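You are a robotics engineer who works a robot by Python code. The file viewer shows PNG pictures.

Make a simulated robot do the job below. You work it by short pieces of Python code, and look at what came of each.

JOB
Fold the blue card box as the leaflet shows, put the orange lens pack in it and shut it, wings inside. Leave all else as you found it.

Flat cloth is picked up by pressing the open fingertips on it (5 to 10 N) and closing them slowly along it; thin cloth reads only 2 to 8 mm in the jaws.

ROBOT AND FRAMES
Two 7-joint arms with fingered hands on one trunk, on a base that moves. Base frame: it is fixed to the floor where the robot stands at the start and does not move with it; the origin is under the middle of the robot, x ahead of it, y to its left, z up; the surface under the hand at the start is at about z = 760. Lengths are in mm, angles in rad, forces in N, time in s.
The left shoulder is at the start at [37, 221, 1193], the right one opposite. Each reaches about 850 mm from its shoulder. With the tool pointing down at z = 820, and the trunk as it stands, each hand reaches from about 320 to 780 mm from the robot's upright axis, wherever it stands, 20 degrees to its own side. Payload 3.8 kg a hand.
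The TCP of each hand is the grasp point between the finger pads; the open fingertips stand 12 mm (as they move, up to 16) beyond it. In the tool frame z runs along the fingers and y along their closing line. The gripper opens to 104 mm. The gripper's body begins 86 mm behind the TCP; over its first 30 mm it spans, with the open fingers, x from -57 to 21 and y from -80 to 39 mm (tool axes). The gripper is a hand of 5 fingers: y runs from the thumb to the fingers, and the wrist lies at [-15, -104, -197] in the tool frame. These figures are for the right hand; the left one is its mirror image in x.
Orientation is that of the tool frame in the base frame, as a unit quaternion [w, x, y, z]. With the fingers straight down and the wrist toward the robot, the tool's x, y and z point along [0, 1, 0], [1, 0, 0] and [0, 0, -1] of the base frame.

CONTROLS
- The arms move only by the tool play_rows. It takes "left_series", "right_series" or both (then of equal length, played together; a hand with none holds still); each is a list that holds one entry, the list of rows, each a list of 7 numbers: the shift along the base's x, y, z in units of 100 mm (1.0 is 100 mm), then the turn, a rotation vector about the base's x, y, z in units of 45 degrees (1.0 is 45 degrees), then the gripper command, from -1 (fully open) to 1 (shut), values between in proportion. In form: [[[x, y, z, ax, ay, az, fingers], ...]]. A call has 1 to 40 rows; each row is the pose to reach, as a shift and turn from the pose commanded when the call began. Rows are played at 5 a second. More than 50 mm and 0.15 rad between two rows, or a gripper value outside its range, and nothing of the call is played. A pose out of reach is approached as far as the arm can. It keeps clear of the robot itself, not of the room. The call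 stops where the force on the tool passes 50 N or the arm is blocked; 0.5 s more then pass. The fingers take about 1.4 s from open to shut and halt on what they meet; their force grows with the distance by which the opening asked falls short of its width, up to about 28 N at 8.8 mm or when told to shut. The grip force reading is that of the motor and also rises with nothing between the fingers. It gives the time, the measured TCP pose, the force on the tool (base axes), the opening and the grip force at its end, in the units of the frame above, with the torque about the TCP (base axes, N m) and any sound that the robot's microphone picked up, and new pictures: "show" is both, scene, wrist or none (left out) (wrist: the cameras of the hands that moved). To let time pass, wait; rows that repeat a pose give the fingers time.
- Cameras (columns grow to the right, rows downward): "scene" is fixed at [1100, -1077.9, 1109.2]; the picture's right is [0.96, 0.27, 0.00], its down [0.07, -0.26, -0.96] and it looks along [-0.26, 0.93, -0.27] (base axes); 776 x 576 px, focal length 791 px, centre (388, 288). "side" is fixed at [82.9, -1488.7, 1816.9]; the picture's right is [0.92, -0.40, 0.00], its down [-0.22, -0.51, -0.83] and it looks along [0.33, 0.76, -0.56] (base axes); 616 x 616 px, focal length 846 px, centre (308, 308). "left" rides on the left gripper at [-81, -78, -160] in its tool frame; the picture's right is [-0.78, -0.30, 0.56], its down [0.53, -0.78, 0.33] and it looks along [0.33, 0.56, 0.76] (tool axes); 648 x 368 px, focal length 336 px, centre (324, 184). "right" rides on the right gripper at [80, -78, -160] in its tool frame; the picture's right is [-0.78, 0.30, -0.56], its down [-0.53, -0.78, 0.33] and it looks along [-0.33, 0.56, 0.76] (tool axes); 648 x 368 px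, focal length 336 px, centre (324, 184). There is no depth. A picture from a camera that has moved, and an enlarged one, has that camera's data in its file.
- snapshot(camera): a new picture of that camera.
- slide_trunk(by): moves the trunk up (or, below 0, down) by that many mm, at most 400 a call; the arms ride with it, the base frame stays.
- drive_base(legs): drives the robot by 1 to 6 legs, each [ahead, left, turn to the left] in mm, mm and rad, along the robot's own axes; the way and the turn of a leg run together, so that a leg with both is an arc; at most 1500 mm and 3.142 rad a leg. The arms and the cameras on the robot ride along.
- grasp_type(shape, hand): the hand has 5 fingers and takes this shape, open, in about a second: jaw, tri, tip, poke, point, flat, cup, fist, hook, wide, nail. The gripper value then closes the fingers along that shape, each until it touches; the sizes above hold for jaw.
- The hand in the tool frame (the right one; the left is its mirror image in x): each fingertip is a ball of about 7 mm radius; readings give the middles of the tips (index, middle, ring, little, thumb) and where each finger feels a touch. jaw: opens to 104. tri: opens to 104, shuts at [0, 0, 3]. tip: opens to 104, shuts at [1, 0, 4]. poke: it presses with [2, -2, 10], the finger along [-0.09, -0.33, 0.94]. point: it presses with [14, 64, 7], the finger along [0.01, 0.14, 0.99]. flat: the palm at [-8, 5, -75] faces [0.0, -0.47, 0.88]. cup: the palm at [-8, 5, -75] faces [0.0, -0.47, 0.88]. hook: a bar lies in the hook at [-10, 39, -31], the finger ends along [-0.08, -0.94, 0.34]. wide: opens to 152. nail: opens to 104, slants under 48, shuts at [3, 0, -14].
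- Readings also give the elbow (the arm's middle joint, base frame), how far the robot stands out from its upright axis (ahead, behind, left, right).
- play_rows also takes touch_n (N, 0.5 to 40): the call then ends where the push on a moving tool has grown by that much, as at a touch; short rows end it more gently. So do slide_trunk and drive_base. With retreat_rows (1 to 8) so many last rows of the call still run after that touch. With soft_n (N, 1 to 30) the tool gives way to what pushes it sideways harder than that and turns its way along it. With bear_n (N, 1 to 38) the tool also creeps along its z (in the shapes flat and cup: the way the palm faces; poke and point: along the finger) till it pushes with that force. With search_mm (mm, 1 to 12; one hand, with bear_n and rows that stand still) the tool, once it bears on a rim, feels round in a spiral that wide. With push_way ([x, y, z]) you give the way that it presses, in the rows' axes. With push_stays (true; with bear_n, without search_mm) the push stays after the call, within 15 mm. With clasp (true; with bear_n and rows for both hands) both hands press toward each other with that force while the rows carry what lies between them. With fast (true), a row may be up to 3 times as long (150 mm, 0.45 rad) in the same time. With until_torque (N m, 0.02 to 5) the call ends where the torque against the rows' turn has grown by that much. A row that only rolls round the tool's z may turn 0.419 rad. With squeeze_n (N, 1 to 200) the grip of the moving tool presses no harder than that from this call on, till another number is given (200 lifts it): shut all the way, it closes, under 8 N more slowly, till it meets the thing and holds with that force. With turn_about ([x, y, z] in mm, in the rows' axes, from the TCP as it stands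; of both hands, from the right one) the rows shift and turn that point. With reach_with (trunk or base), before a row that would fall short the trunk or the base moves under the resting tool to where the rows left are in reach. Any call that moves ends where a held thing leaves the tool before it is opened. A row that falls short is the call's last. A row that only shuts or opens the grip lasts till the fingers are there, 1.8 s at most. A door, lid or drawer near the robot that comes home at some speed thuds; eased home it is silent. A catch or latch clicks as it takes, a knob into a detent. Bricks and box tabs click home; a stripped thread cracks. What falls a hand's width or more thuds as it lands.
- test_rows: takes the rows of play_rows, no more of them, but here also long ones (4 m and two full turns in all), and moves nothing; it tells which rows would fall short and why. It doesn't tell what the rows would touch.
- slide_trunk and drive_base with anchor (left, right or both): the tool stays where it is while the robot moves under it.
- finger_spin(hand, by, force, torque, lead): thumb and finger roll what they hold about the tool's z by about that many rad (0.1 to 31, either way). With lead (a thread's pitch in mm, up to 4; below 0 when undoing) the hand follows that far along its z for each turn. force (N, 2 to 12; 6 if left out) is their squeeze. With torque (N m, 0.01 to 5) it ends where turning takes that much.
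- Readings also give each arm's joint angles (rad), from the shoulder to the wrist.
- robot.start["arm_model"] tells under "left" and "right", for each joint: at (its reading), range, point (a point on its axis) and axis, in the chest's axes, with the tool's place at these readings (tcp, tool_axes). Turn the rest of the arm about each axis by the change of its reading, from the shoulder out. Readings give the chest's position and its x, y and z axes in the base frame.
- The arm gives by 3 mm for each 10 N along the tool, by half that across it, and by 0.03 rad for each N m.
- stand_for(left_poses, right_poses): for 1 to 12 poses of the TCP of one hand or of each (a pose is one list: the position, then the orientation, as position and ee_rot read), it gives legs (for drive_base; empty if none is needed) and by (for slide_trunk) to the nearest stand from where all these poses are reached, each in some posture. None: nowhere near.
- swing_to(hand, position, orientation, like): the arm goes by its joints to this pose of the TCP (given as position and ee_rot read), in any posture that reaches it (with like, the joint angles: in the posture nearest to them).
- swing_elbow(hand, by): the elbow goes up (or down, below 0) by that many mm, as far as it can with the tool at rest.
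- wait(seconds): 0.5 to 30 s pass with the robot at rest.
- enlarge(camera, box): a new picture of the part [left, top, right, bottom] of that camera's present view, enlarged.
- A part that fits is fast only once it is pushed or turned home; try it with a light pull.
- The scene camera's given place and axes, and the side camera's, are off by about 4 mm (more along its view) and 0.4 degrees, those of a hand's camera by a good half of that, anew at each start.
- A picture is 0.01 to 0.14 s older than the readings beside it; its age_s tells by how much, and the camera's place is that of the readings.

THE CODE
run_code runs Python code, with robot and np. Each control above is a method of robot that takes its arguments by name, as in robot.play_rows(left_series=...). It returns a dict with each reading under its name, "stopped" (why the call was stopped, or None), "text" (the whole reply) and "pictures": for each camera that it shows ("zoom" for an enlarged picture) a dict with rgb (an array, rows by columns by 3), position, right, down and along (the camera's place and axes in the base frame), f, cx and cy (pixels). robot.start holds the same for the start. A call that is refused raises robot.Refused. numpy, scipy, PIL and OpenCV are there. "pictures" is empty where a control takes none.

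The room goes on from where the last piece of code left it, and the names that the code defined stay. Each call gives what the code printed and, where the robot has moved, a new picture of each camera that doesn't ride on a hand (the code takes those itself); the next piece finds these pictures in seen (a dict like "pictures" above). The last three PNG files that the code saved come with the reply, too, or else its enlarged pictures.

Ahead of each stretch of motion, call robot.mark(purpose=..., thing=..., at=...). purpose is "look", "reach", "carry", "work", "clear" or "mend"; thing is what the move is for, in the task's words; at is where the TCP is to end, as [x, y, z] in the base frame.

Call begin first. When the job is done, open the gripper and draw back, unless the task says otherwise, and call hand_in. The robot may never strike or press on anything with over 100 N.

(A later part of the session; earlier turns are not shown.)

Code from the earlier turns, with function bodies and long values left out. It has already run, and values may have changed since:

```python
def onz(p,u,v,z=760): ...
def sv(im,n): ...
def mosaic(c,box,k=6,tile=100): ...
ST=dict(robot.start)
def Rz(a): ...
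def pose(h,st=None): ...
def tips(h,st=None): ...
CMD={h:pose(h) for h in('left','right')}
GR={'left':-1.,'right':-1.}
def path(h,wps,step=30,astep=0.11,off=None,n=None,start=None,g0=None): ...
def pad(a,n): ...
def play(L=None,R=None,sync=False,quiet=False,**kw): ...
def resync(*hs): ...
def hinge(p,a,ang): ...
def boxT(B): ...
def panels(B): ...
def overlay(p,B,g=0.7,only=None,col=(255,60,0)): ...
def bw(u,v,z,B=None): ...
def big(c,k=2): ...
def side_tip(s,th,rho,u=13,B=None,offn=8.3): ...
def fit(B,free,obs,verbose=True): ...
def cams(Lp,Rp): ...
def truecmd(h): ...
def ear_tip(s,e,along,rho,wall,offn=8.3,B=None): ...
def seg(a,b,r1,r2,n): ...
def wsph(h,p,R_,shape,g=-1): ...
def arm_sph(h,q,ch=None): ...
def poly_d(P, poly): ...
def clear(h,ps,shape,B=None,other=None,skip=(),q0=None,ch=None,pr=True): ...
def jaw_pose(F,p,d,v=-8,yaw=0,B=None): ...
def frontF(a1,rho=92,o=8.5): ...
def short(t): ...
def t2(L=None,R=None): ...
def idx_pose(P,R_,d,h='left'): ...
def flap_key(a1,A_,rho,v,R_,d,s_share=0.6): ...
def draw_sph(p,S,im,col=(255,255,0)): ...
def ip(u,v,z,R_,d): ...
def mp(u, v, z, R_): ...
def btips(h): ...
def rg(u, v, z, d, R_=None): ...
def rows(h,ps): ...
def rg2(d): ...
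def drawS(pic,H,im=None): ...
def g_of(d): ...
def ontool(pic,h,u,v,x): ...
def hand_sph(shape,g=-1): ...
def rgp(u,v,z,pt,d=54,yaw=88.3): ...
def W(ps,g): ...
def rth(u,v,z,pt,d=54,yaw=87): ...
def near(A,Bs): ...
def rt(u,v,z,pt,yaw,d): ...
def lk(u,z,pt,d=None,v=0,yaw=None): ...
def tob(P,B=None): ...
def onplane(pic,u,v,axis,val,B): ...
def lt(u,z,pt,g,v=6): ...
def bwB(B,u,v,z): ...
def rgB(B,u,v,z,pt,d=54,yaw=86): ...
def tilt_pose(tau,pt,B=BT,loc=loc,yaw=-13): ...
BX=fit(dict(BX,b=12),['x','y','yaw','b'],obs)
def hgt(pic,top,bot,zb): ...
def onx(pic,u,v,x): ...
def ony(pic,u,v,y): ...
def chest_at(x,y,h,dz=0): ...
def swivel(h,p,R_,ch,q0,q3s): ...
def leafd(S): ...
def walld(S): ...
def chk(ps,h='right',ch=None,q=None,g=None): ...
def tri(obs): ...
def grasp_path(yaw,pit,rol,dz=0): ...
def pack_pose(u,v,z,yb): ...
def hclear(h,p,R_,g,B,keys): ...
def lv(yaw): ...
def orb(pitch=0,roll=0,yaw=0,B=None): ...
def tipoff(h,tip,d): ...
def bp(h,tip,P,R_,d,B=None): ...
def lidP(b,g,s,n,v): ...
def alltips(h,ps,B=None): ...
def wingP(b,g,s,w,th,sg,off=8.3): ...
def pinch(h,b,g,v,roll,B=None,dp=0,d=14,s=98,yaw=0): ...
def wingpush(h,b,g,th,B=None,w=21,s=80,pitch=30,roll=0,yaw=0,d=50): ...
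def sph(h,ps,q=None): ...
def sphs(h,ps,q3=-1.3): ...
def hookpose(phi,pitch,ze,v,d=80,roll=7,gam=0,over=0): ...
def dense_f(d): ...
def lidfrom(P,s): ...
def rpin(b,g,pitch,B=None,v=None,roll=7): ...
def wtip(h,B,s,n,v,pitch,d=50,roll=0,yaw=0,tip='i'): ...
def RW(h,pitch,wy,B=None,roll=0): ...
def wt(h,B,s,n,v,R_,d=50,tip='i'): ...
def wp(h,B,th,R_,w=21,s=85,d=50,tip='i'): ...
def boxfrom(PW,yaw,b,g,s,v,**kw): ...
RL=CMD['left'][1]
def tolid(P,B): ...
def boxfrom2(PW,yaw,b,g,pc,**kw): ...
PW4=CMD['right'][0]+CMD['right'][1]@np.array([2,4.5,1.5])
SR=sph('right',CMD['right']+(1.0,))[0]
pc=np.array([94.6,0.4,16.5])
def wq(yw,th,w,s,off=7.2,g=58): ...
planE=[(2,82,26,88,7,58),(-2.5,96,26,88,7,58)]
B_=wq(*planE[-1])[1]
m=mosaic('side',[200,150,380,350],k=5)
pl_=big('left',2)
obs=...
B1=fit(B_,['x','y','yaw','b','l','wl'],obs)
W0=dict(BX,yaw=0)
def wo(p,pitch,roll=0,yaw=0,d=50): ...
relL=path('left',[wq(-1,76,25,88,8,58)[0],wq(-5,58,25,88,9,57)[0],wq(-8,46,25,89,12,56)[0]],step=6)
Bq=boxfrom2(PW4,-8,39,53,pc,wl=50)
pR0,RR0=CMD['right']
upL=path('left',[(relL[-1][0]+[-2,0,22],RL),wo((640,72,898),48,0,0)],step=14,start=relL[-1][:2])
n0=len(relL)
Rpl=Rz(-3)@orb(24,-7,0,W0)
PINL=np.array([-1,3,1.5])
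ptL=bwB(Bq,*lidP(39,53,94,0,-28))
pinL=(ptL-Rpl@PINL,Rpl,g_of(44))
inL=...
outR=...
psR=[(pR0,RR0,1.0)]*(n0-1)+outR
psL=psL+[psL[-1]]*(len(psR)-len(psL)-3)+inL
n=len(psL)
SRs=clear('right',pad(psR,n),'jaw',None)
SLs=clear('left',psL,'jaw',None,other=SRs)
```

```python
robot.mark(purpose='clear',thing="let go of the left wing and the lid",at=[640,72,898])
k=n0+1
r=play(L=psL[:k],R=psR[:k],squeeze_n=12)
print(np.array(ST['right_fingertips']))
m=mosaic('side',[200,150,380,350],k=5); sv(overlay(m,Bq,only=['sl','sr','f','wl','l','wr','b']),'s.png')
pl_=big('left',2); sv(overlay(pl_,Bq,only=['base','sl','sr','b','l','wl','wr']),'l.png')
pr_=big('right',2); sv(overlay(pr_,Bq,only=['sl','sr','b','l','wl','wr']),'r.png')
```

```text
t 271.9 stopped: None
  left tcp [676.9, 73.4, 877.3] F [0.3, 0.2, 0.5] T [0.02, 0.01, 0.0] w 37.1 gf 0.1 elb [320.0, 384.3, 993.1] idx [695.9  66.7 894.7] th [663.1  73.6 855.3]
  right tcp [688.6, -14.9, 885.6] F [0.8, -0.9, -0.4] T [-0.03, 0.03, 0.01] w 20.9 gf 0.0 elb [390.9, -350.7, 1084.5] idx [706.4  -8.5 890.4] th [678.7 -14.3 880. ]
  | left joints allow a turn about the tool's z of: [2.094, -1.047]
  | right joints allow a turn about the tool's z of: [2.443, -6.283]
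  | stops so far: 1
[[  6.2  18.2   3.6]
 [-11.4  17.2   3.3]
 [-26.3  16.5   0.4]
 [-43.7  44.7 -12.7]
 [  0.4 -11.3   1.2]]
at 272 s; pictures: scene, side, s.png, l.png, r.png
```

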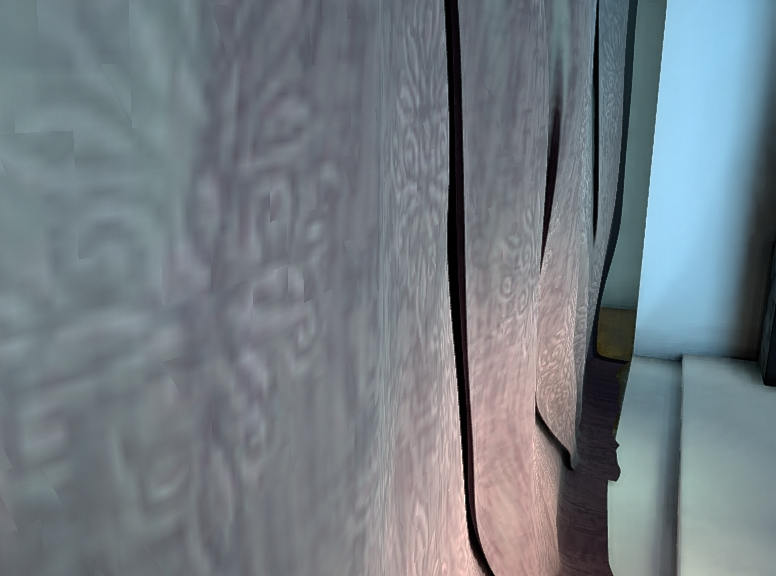

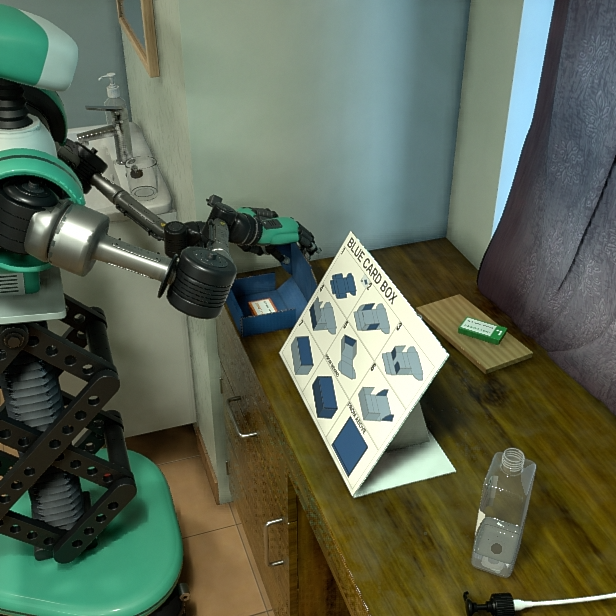

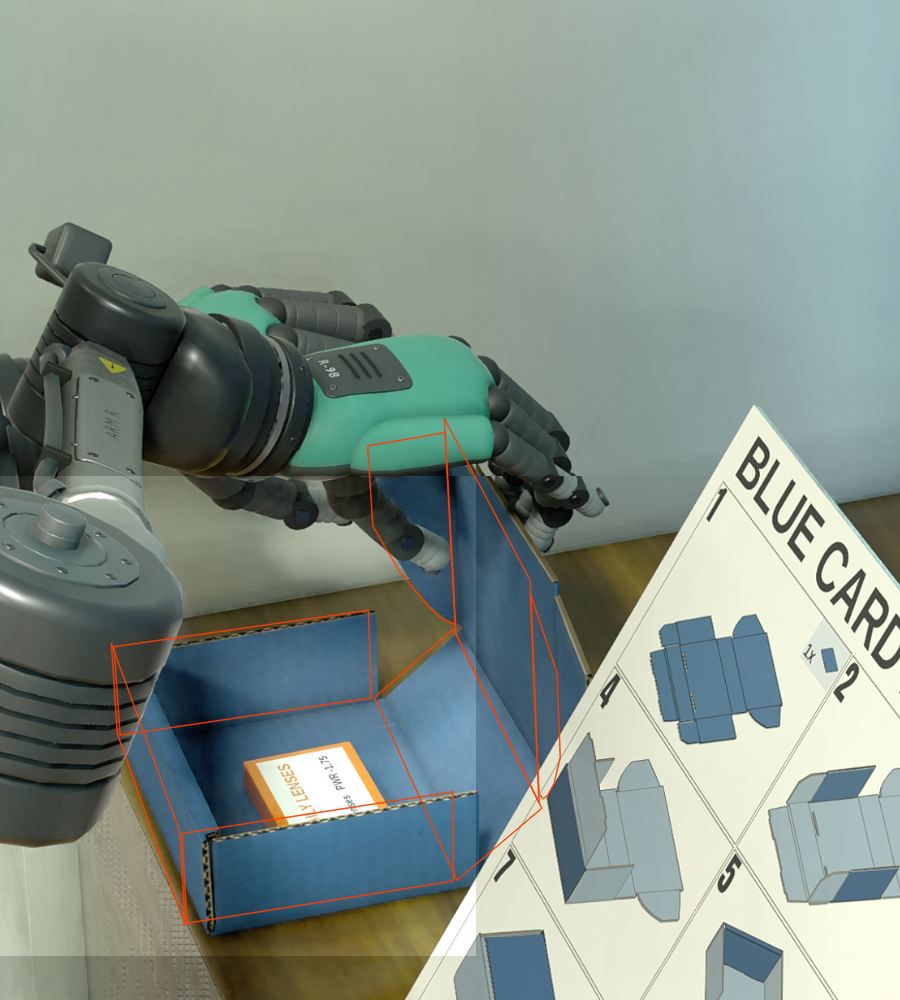

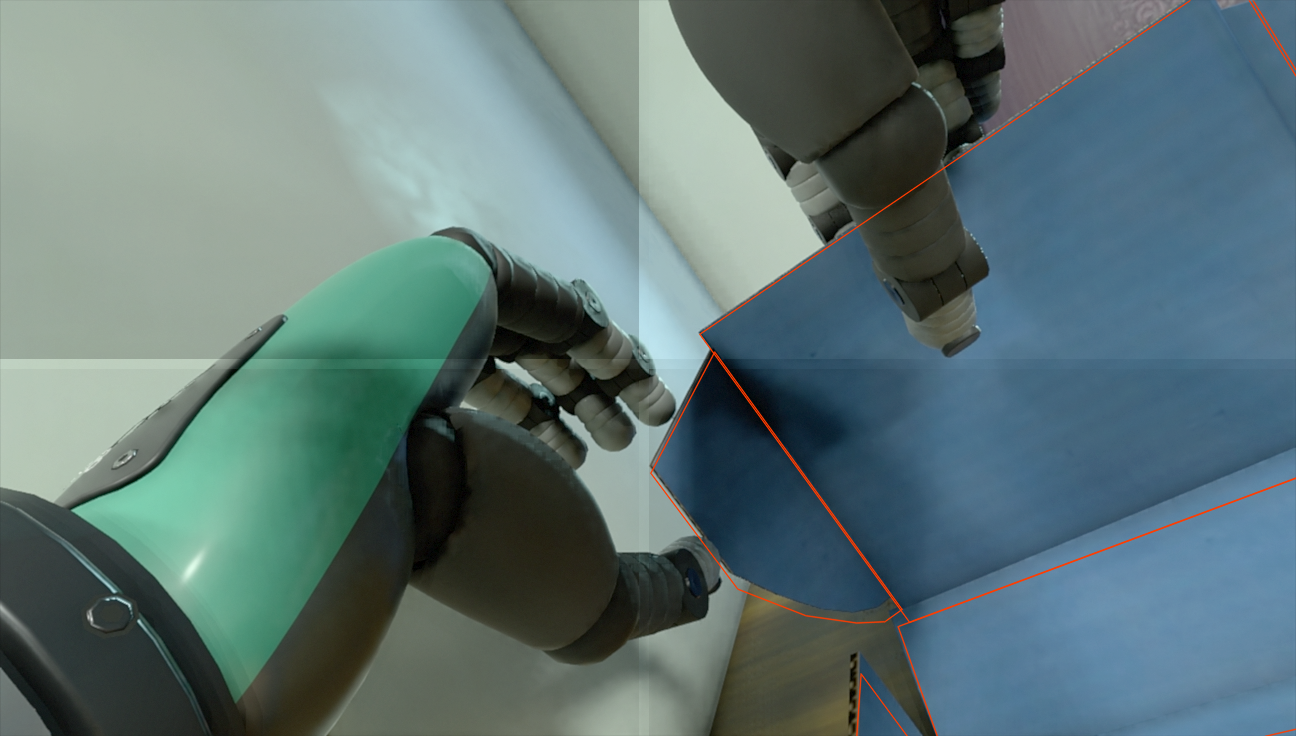

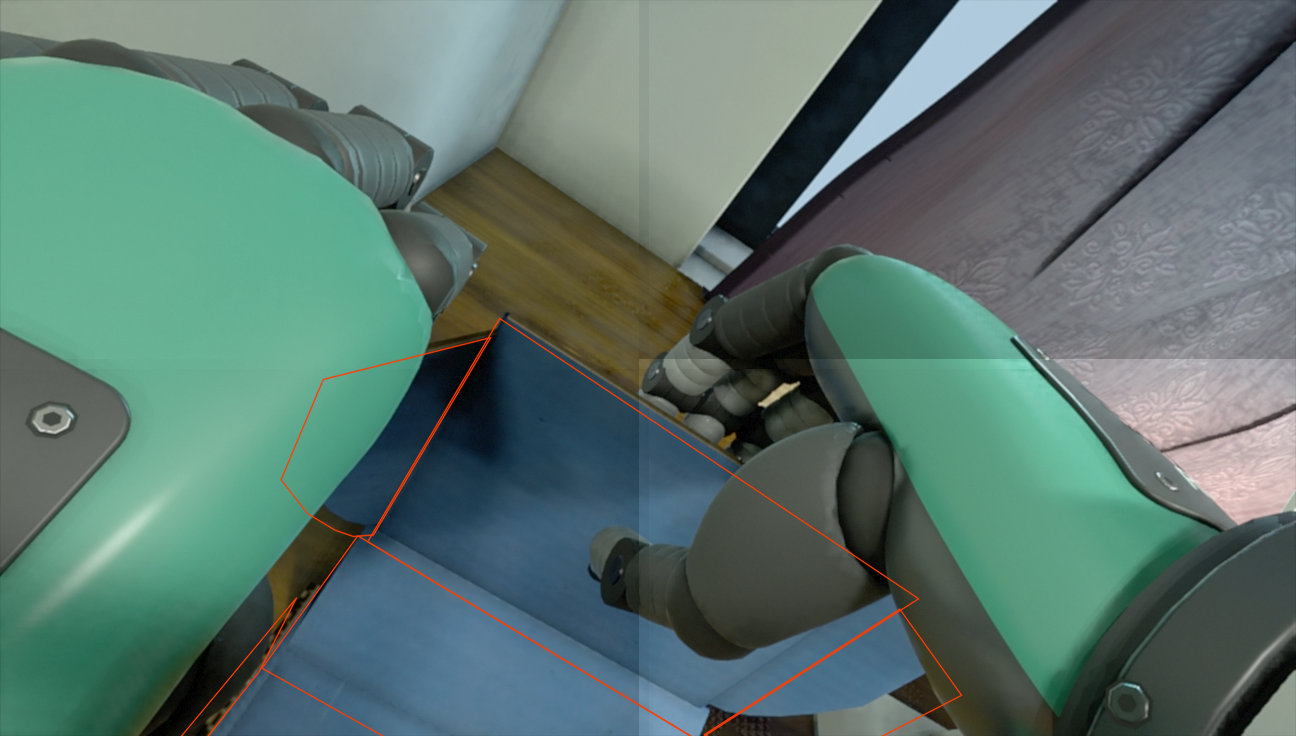

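```python
robot.mark(purpose='reach',thing="lid's top edge (left hand), right wing (right hand)",at=[float(x) for x in pinL[0].round()])
hov=[(p+np.array([6,0,2.])*min(1,i/6),R_,g) for i,(p,R_,g) in enumerate(psL[k:])]
hov=[(p if i<len(hov)-9 else p+np.array([6,0,2.])*min(1,(i-len(hov)+10)/6),R_,g) for i,(p,R_,g) in enumerate(psL[k:])]
r=play(L=hov,R=psR[k:])
print(ST['left_joint angles'],ST['right_joint angles'])
m=mosaic('side',[200,150,380,350],k=5); sv(overlay(m,Bq,only=['sl','sr','f','wl','l','wr','b']),'s.png')
pl_=big('left',2); sv(overlay(pl_,Bq,only=['base','sl','sr','b','l','wl','wr']),'l.png')
pr_=big('right',2); sv(overlay(pr_,Bq,only=['base','sl','sr','b','l','wl','wr']),'r.png')
```

```text
t 276.2 stopped: None
  left tcp [689.6, -58.5, 921.6] F [0.8, 0.0, -0.7] T [-0.01, 0.01, 0.02] w 30.9 gf 0.1 elb [398.2, 290.3, 997.8] idx [710.7 -65.9 927.4] th [670.2 -58.1 909.8]
  right tcp [599.4, -129.5, 877.3] F [0.0, 1.3, 0.3] T [0.01, 0.0, 0.02] w 36.0 gf 0.0 elb [246.4, -462.8, 1051.1] idx [ 615.6 -120.4  895.3] th [ 585.8 -131.7  855.2]
  | left joints allow a turn about the tool's z of: [4.014, -1.571]
  | right joints allow a turn about the tool's z of: [3.142, -1.92]
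  | stops so far: 1
[0.845, 0.419, -1.093, 1.852, -0.079, -1.288, 1.248] [0.826, 0.984, -1.593, 2.056, -1.089, -0.942, 2.112]
at 276 s; pictures: scene, side, s.png, l.png, r.png
```

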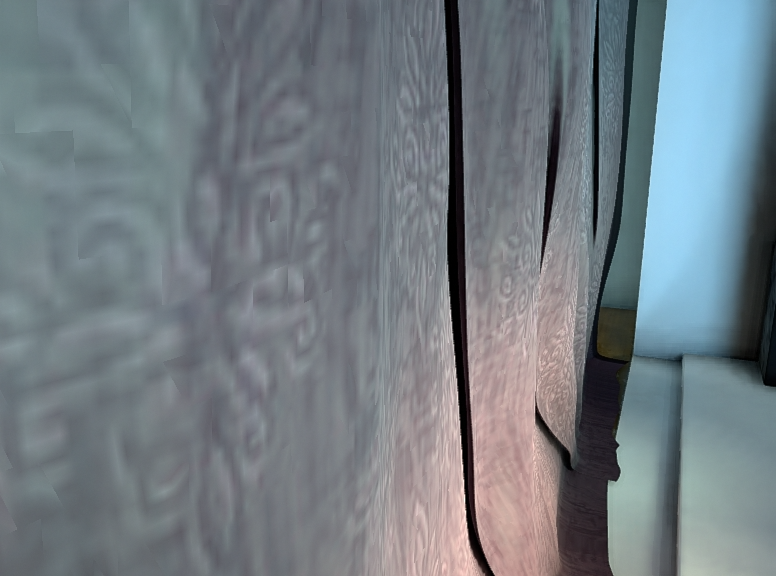

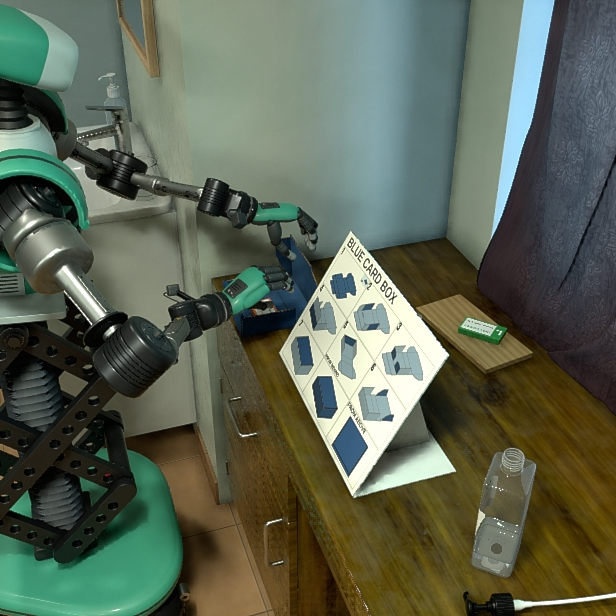

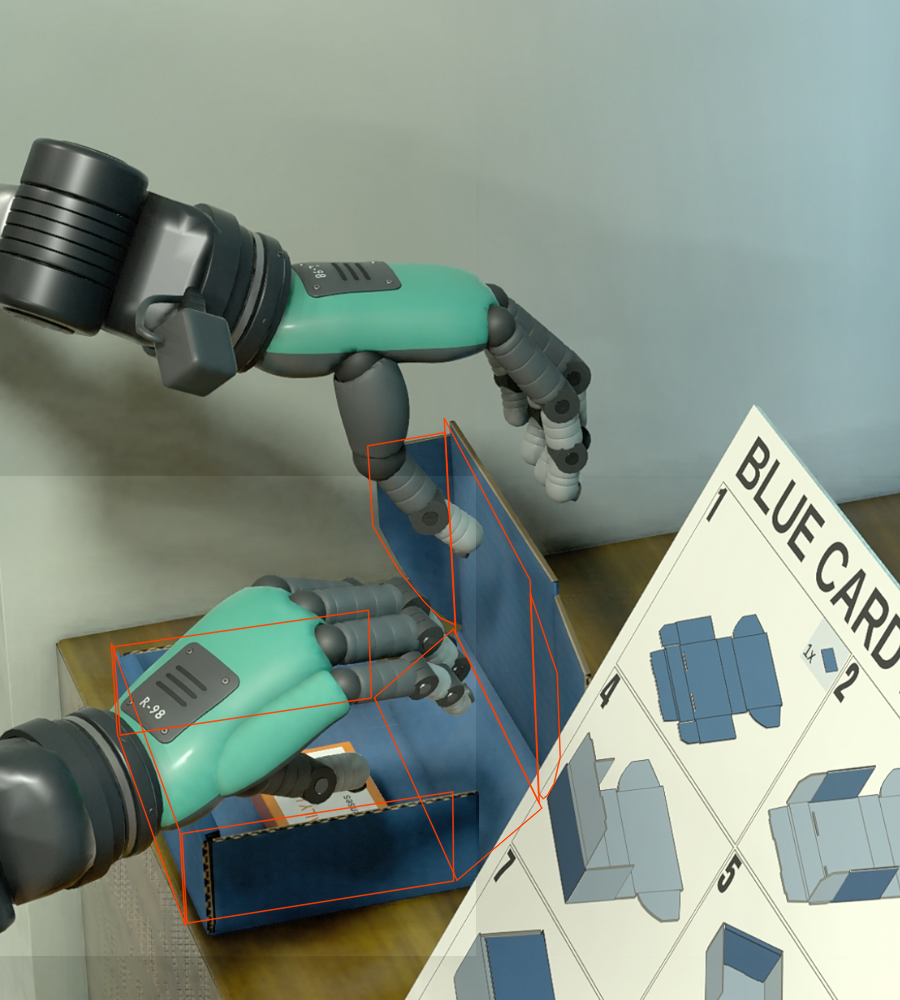

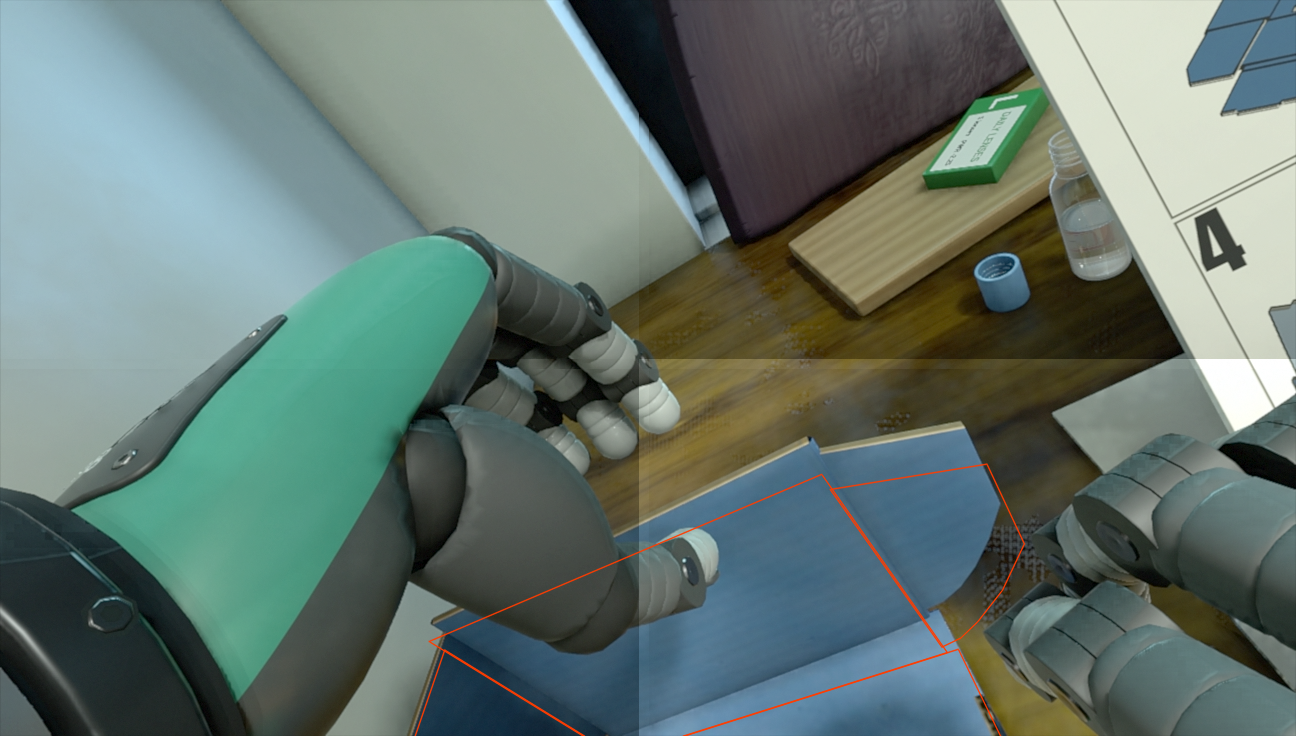

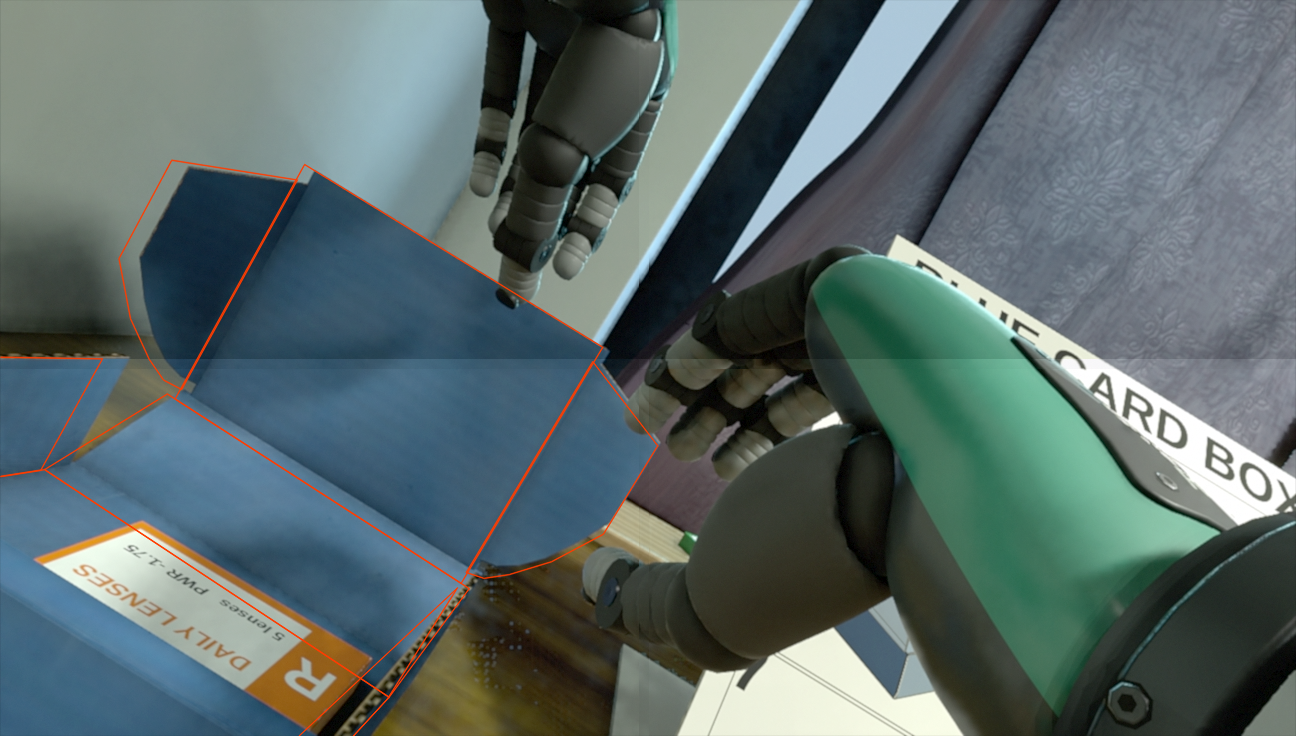

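```python
obs=[(m,'sr',3,212,838),(m,'sr',2,476,794),(m,'l',2,556,581),(m,'l',1,450,421),(m,'b',1,455,630),(m,'wl',5,372,447),
 (pl_,'l',2,812,439),(pl_,'l',1,433,621),(pl_,'wr',5,962,425),(pl_,'b',2,940,609),(pr_,'l',1,314,171),(pr_,'l',2,608,351),(pr_,'wl',5,189,168),(pr_,'wl',4,141,258),(pr_,'sl',2,128,356),(pr_,'b',1,181,391),(pr_,'sr',2,466,589)]
B1=fit(Bq,['x','y','yaw','b','l','wl'],obs); BX.update(B1); iT=np.linalg.inv(boxT(BX))
for px in [(142,521),(372,660),(35,560),(318,733)]: print(tob(onz(pr_,*px,z=778),B1))
sv(overlay(pr_,B1,only=['base','sl','sr','b','l','wl','wr']),'r.png')
```

```text
{'x': 544.7, 'y': -18.3, 'yaw': -5.3, 'b': 40.1, 'l': 51.4, 'wl': 54.7} res [0.7, 0.6, 2.1, -1.4, 0.8, -2.3, 2.6, -2.2, 3.3, -1.3, 1.0, 0.7, 0.7, 0.5, 0.2, 1.3, 2.1, 0.6, 3.0, 3.7, 0.3, -1.4, 0.5, -1.5, -0.3, -0.6, -2.3, 2.2, -3.1, 2.5, -1.6, 0.8, 3.1, -3.0]
[94.5 26.9 16. ]
[ 95.8 -62.7  16. ]
[55.  25.4 16. ]
[ 55.6 -65.8  16. ]
at 276 s; pictures: r.png
```

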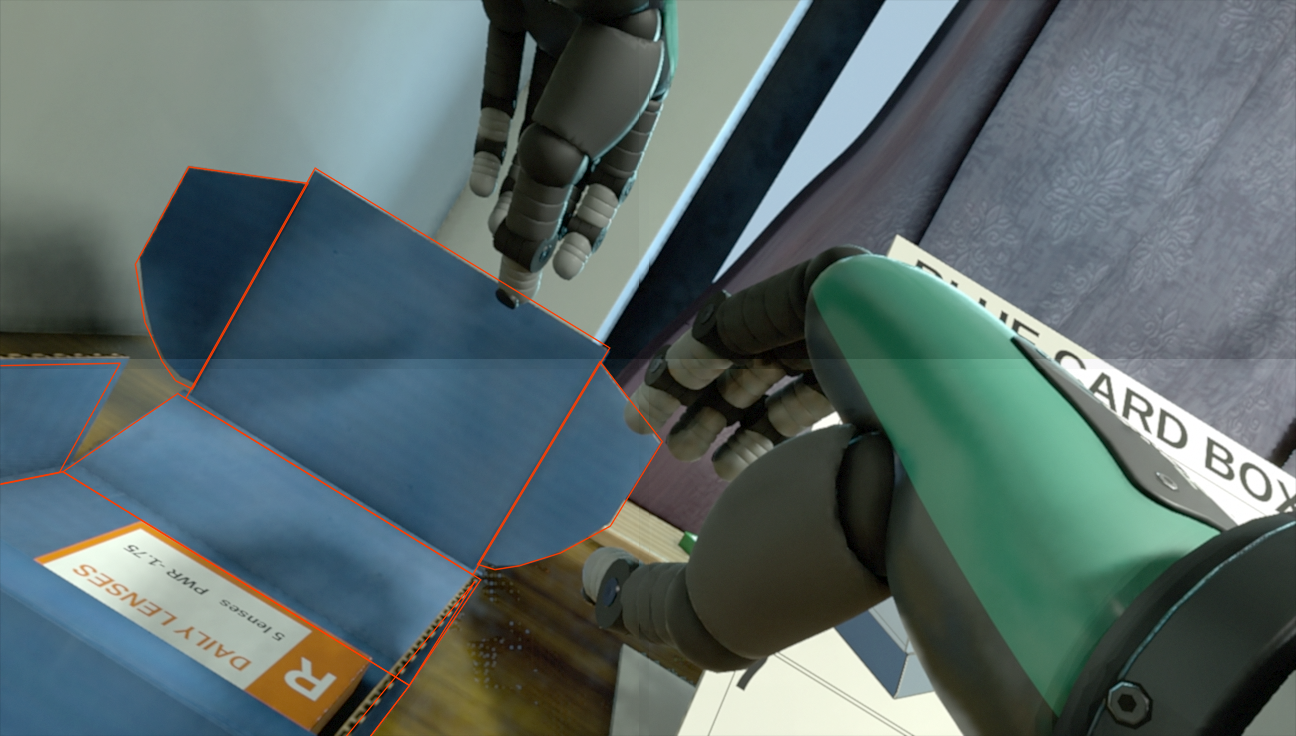

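```python
Rpl=Rz(-2)@orb(24,-7,0,W0)
ptL=bwB(BX,*lidP(BX['b'],BX['l'],93,0,-29)); pinL=(ptL-Rpl@PINL,Rpl,g_of(44)); print(ptL,pinL[0],CMD['left'][0])
dn=path('left',[(pinL[0]+[0,0,20],Rpl),pinL],step=10)
print([round(min(hclear('left',*p,BX,['l','wl','wr']).values()),1) for p in dn])
cl=[(pinL[0],Rpl,g_of(30)),(pinL[0],Rpl,g_of(18)),(pinL[0],Rpl,1.0),(pinL[0],Rpl,1.0)]
Rpl2=Rz(2)@Rpl; pinL2=(pinL[0]+[-3,33,-1],Rpl2,1.0); PW5=pinL2[0]+Rpl2@np.array([-1,4.5,1.5])
SL,e,q=sph('left',pinL2); print('wall',walld(SL),q.round(2))
pc5=np.array([93,0,-29.])
RRw=Rz(1)@orb(51,0,0,W0)
def wq(yw,th,w,s,off=7.2,g=58):
    Bq=boxfrom2(PW5,yw,38,g,pc5,wr=th); return bp('right','i',wingP(38,g,s,w,th,-1,off),RRw,50,Bq),Bq
for c in [(8,0,28,86,14),(-1,10,28,86,7.5),(-9,20,28,86,6),(-15,32,28,86,5.5),(-14,45,28,86,5.5),(-8,58,27,87,5.5),(-3,70,26,87.5,6.5),(0,82,26,88,7),(2,95,26,88,6.5)]:
    p,Bq=wq(*c); S=sph('right',p)[0]; Q=np.concatenate([panels(Bq)[k] for k in('base','sl','wl','f')]); Q=np.c_[Q,np.zeros(len(Q))]
    print(c,p[0].round(1),near(S,SL),'leaf',round(leafd(S)),'box-wall',round(walld(Q)),round(Bq['x']),round(Bq['y']))
Bn=wq(8,0,28,86,14)[1]
wl=[wt('right',Bn,116,45,97,RRw),wt('right',Bn,115,5,99,RRw),wt('right',Bn,108,-14,100,RRw),wt('right',Bn,92,-17,100,RRw)]
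apR=path('right',wl,step=16); SRs=clear('right',apR,'jaw',Bn,other=SL); print([near(a,SL)[0] for a in SRs],[round(leafd(a)) for a in SRs])
print(near(sph('right',CMD['right']+(GR['right'],))[0],sph('left',pinL)[0]))
```

```text
[696.3 -61.6 886.5] [693.1 -60.3 886.6] [689.6 -56.8 919.8]
[11.3, 8.7, 3.9, 2.9]
wall 39.74332580779651 [ 0.8  0.5 -1.1  1.9 -0.1 -1.2  1.3]
(8, 0, 28, 86, 14) [ 700.3 -102.5  862.2] (40, 0, 7) leaf 32 box-wall 64 543 -20
(-1, 10, 28, 86, 7.5) [ 678.  -106.2  861. ] (51, 7, 0) leaf 29 box-wall 57 546 3
(-9, 20, 28, 86, 6) [ 661.8 -104.3  860.4] (52, 27, 28) leaf 31 box-wall 53 552 23
(-15, 32, 28, 86, 5.5) [649.  -99.1 859.7] (49, 21, 58) leaf 37 box-wall 47 558 38
(-14, 45, 28, 86, 5.5) [645.3 -95.3 859.1] (45, 22, 58) leaf 41 box-wall 49 557 36
(-8, 58, 27, 87, 5.5) [648.4 -93.  859.7] (43, 22, 58) leaf 43 box-wall 53 551 21
(-3, 70, 26, 87.5, 6.5) [651.5 -91.1 860. ] (41, 21, 58) leaf 45 box-wall 56 548 8
(0, 82, 26, 88, 7) [651.9 -87.8 860.2] (38, 21, 58) leaf 48 box-wall 58 546 1
(2, 95, 26, 88, 6.5) [651.8 -82.4 860. ] (32, 21, 58) leaf 54 box-wall 59 545 -5
right {'leaflet': (31, 4), 'b_l': (19, 5), 'b_wr': (7, 7), 'other': (24, 5)} q [0.9, 0.61, -1.5, 1.72, -0.8, -1.07, 1.85] elb [ 317.2 -385.8 1015.4]
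[38, 33, 32, 35, 27, 24, 24, 33] [38, 37, 36, 32, 31, 33, 33, 33]
(34, 11, 0)
at 276 s; pictures: none, as the robot has not moved
```

```python
robot.mark(purpose='reach',thing="lid's top edge",at=[float(x) for x in pinL[0].round()])
r=play(L=dn+cl,squeeze_n=17,quiet=True)
print(np.array(ST['left_fingertips']),ST.get('left_touch'),ST['left_force'])
if ST['left_grip_force']>10:
    robot.mark(purpose='carry',thing="blue box, a little to the left for room at its right wing",at=[float(x) for x in pinL2[0].round()])
    r=play(L=path('left',[pinL2],step=7))
print(np.array(ST['left_fingertips']))
m=mosaic('side',[200,150,380,350],k=5); sv(overlay(m,Bn,only=['sl','sr','f','wl','l','wr','b']),'s.png')
pl_=big('left',2); sv(overlay(pl_,Bn,only=['base','sl','sr','b','l','wl','wr']),'l.png')
pr_=big('right',2); sv(overlay(pr_,Bn,only=['base','sl','sr','b','l','wl','wr']),'r.png')
```

```text
[[ -5.7   8.6   2.9]
 [ 10.5   8.3   1.8]
 [ 28.    6.9  -0.3]
 [ 41.8   8.8 -11.6]
 [ -1.7  -4.7   0.9]] [[-6.4, 4.2, 2.7], [9.8, 1.8, 1.1], [27.4, 1.3, -1.4], None, [-0.7, 0.3, 2.6]] [0.3, -0.1, 0.0]
t 281.1 stopped: None
  left tcp [690.0, -29.8, 885.5] F [-0.3, -0.2, -0.1] T [-0.02, 0.03, 0.0] w 4.5 gf 17.1 elb [380.0, 308.1, 991.2] idx [698.3 -37.1 886.9] th [686.  -31.6 883. ]
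  right tcp [599.1, -129.2, 877.6] F [0.5, 0.3, 0.1] T [0.06, 0.04, -0.01] w 36.0 gf 0.0 elb [246.4, -462.8, 1051.1] idx [ 615.3 -120.   895.6] th [ 585.5 -131.5  855.5]
  | left_touch: [[-8.9, 4.6, 1.3], [11.2, 2.1, 0.8], [27.5, -0.1, -0.8], -, [-0.3, -0.5, 2.7]]
  | left joints allow a turn about the tool's z of: [1.222, -1.745]
  | stops so far: 1
[[ -7.    8.2   3. ]
 [ 11.    6.8   1.8]
 [ 26.6   5.6   0.8]
 [ 41.2   8.1 -11.6]
 [ -1.7  -4.7   0.9]]
at 281 s; pictures: scene, side, s.png, l.png, r.png
```

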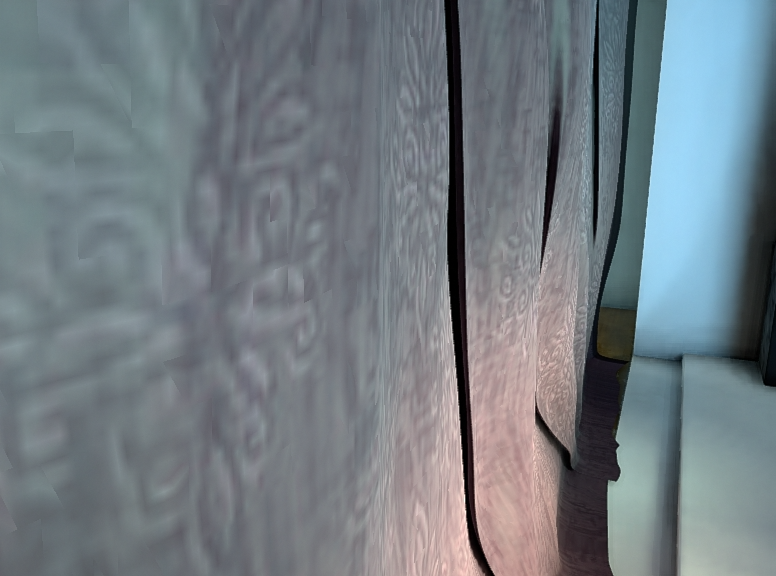

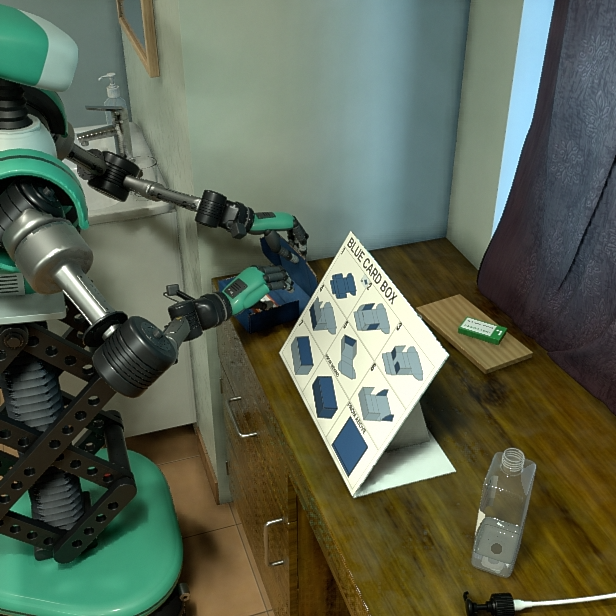

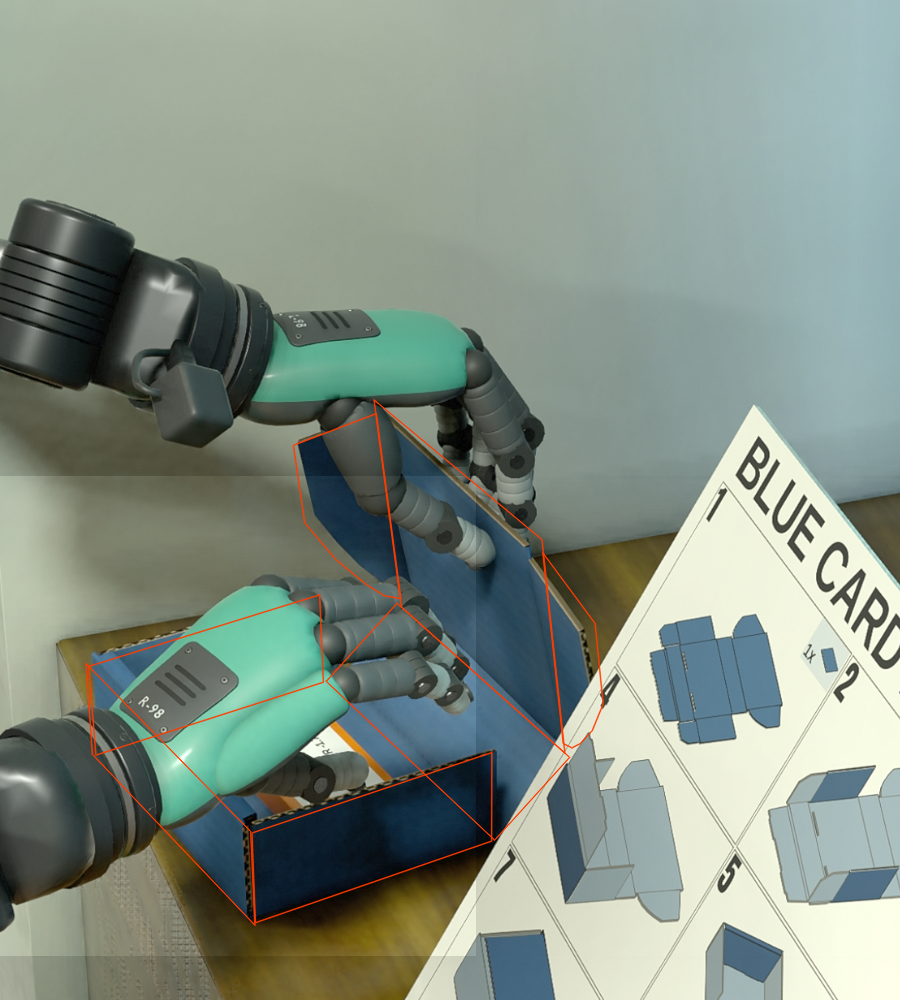

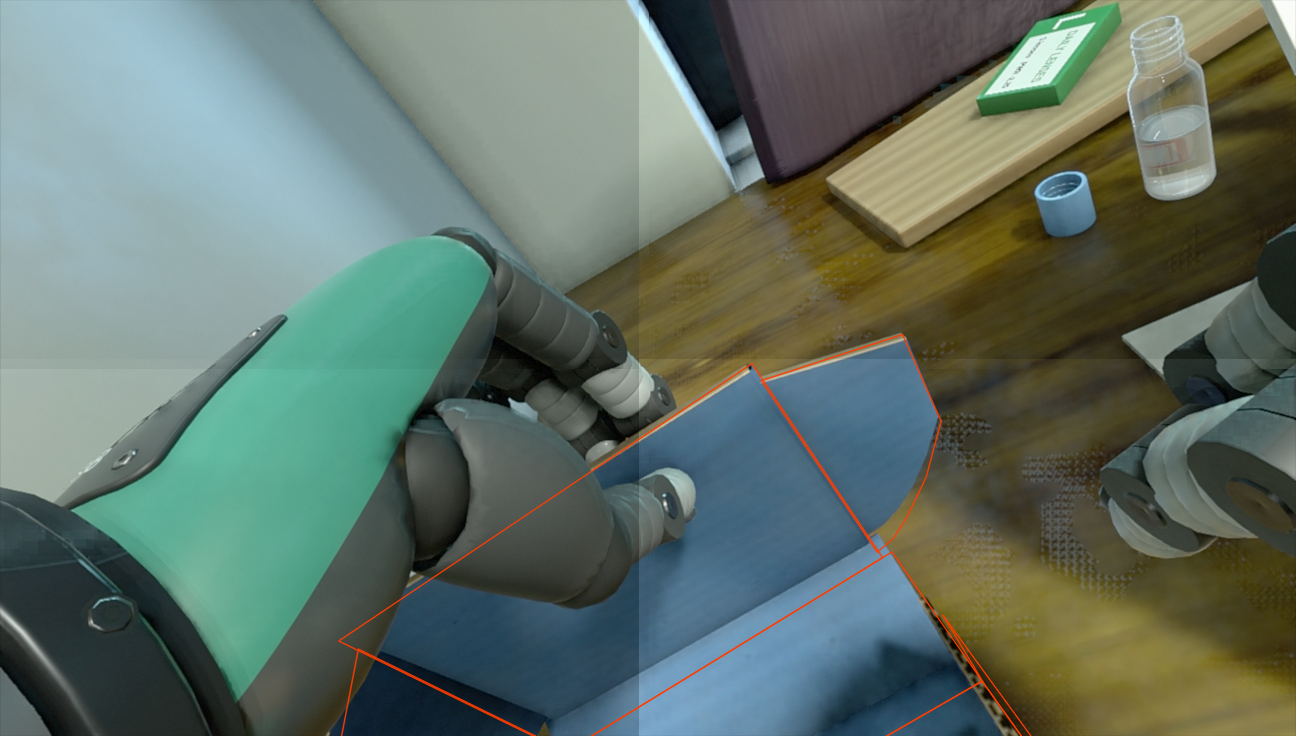

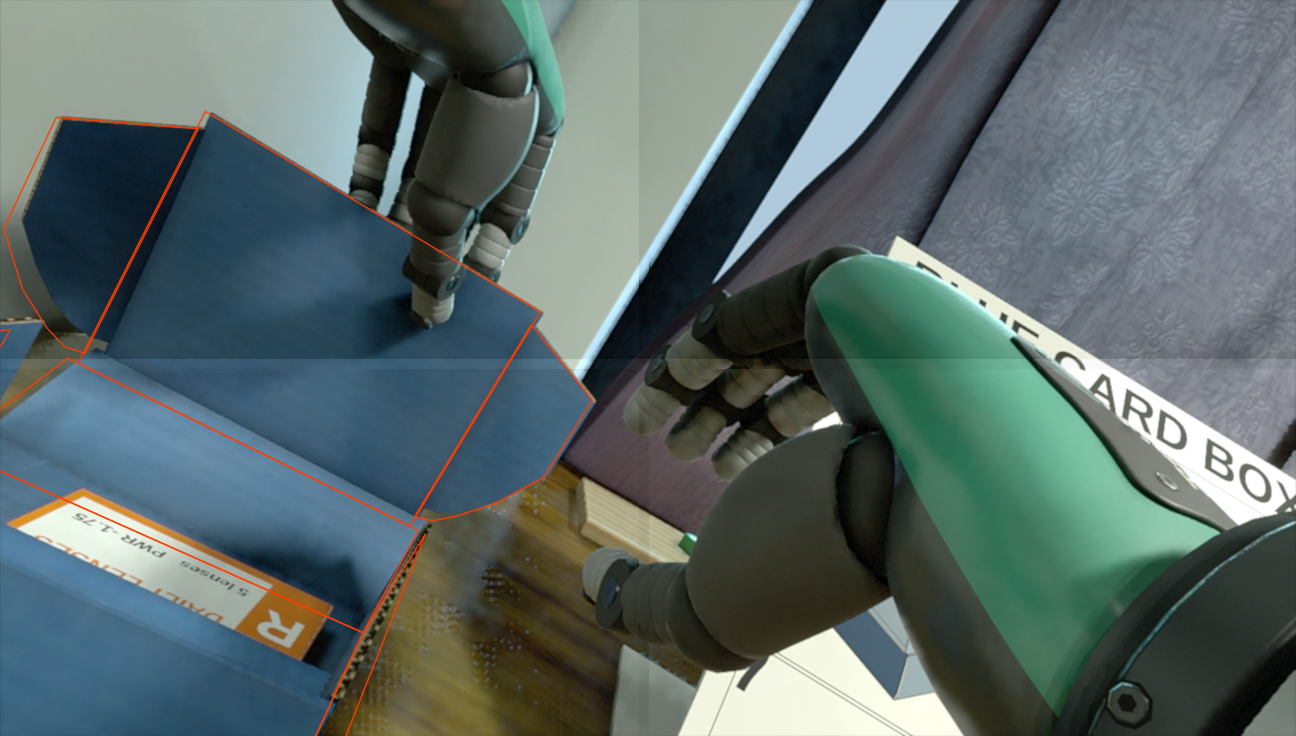

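```python
obs=[(m,'sr',3,252,824),(m,'sr',2,491,752),(m,'l',2,529,543),(m,'wl',5,298,440),(m,'wr',5,582,630),
 (pl_,'l',2,751,368),(pl_,'wr',5,903,337),(pl_,'b',2,881,535),(pr_,'l',1,209,114),(pr_,'l',2,538,312),(pr_,'wl',5,60,118),(pr_,'wl',4,22,228),(pr_,'sl',2,42,321),(pr_,'wr',5,595,401),(pr_,'sr',2,424,535)]
B1=fit(Bn,['x','y','yaw','b','l','wl'],obs); BX.update(B1); iT=np.linalg.inv(boxT(BX))
pL_,RL_=pose('left'); PW5=CMD['left'][0]+CMD['left'][1]@np.array([-1,2,1.8]); pc5=tolid(pL_+RL_@np.array([-1,2,1.8]),B1); print(pc5,[tolid(t,B1) for t in tips('left')],CMD['left'][0]-pL_)
SL=np.r_[wsph('left',pL_,RL_,'jaw',1),arm_sph('left',np.array(ST['left_joint angles']))]
RRa=Rz(1)@orb(56,0,0,W0); RRw=Rz(1)@orb(52,0,0,W0)
wl=[wt('right',B1,116,45,98,RRa),wt('right',B1,115,5,100,RRa),wt('right',B1,108,-14,100,RRa),wt('right',B1,89,-16,100,RRw)]
apR=path('right',wl,step=14); SRs=clear('right',apR,'jaw',B1,other=SL); print([near(a,SL)[0] for a in SRs],[round(leafd(a)) for a in SRs],[hclear('right',*p,B1,['wr'])['wr'] for p in apR])
```

```text
{'x': 550.8, 'y': -11.8, 'yaw': 4.8, 'b': 40.9, 'l': 59.4, 'wl': 52.9} res [0.2, -1.4, 3.3, -1.7, 0.7, -0.9, 2.4, 0.7, 0.3, -2.1, 1.5, 0.8, 2.5, 1.0, 2.7, 2.5, 0.2, -1.1, 1.3, -0.8, 0.1, 0.8, -1.5, 0.3, -2.7, 1.3, -0.2, -0.3, 0.1, -2.9]
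[ 92.4   1.1 -31.1] [array([ 93.5,  -4.5, -37.7]), array([ 91.9,  -4.9, -19.7]), array([90.4, -5.2, -4.1]), array([101. ,  -6.6,  12.1]), array([ 91.8,   7.8, -31.1])] [0.1 2.5 0.1]
right {'leaflet': (31, 5), 'b_l': (20, 5), 'b_wr': (7, 8)} q [0.87, 0.62, -1.5, 1.72, -0.84, -1.08, 1.87] elb [ 311.5 -387.  1012.7]
[40, 36, 36, 40, 43, 41, 38, 39, 40] [40, 40, 39, 34, 31, 31, 31, 32, 31] [64.9, 52.7, 40.9, 29.5, 19.0, 11.3, 8.4, 9.4, 7.3]
at 281 s; pictures: none, as the robot has not moved
```

```python
PW5=pL_+RL_@np.array([-1,2,1.8])
def wq(yw,th,w,s,off=7.2,g=60):
    Bq=boxfrom2(PW5,yw,40.5,g,pc5,wr=th); return bp('right','i',wingP(40.5,g,s,w,th,-1,off),RRw,50,Bq),Bq
planA=[(4,1,29,85.5,10),(-2,10,29,85.5,7),(-9,20,29,85.5,5.5),(-14,32,29,86,5),(-13,46,28.5,86,5)]
fold=path('right',[wq(*c)[0] for c in planA],step=4,start=apR[-1][:2]); print(len(apR),len(fold))
_=clear('right',fold,'jaw',None,other=SL)
robot.mark(purpose='work',thing="fold the lid's right wing",at=[652,-84,860])
r=play(R=apR+fold+[fold[-1]]*2,L=[CMD['left']+(1.0,)],squeeze_n=20)
print(np.array(ST['left_fingertips']))
B_=wq(*planA[-1])[1]
m=mosaic('side',[200,150,380,350],k=5); sv(overlay(m,B_,only=['sl','sr','f','wl','l','wr','b']),'s.png')
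pl_=big('left',2); sv(overlay(pl_,B_,only=['base','sl','sr','b','l','wl','wr']),'l.png')
pr_=big('right',2); sv(overlay(pr_,B_,only=['base','sl','sr','b','l','wl','wr']),'r.png')
```

```text
9 15
right {'leaflet': (28, 5)} q [0.81, 0.66, -1.55, 1.85, -0.9, -1.19, 1.86] elb [ 293.7 -396.3 1005.9]
t 286.4 stopped: None
  left tcp [689.1, -29.4, 886.3] F [-5.5, 2.0, 0.1] T [0.01, 0.08, -0.35] w 3.3 gf 20.4 elb [379.9, 309.9, 992.4] idx [691.7 -34.6 885.9] th [681.8 -27.6 879.6]
  right tcp [647.0, -97.8, 858.6] F [4.1, -2.0, 0.5] T [0.03, 0.03, -0.03] w 36.6 gf 0.0 elb [291.0, -395.4, 1005.6] idx [665.3 -91.7 875.9] th [632.8 -98.1 836.7]
  | left_mean force: [-5.13, 2.4, -0.22]
  | left_touch: [[-3.9, -1.4, 2.1], [11.9, 0.8, 3.1], [28.1, 4.8, 0.7], [43.5, 5.8, -10.9], [1.5, -4.4, 2.1]]
  | right_mean force: [4.27, -2.21, -0.4]
  | right_touch: [[8.5, 20.9, 2.9], -, -, -, -]
  | left joints allow a turn about the tool's z of: [1.222, -1.745]
  | right joints allow a turn about the tool's z of: [1.396, -2.094]
  | stops so far: 1
[[ -4.9   2.3   2.1]
 [ 10.7   5.7   2.5]
 [ 28.3   8.9   2. ]
 [ 42.6  10.1 -11.1]
 [  2.1  -9.4   3. ]]
at 287 s; pictures: scene, side, s.png, l.png, r.png
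```

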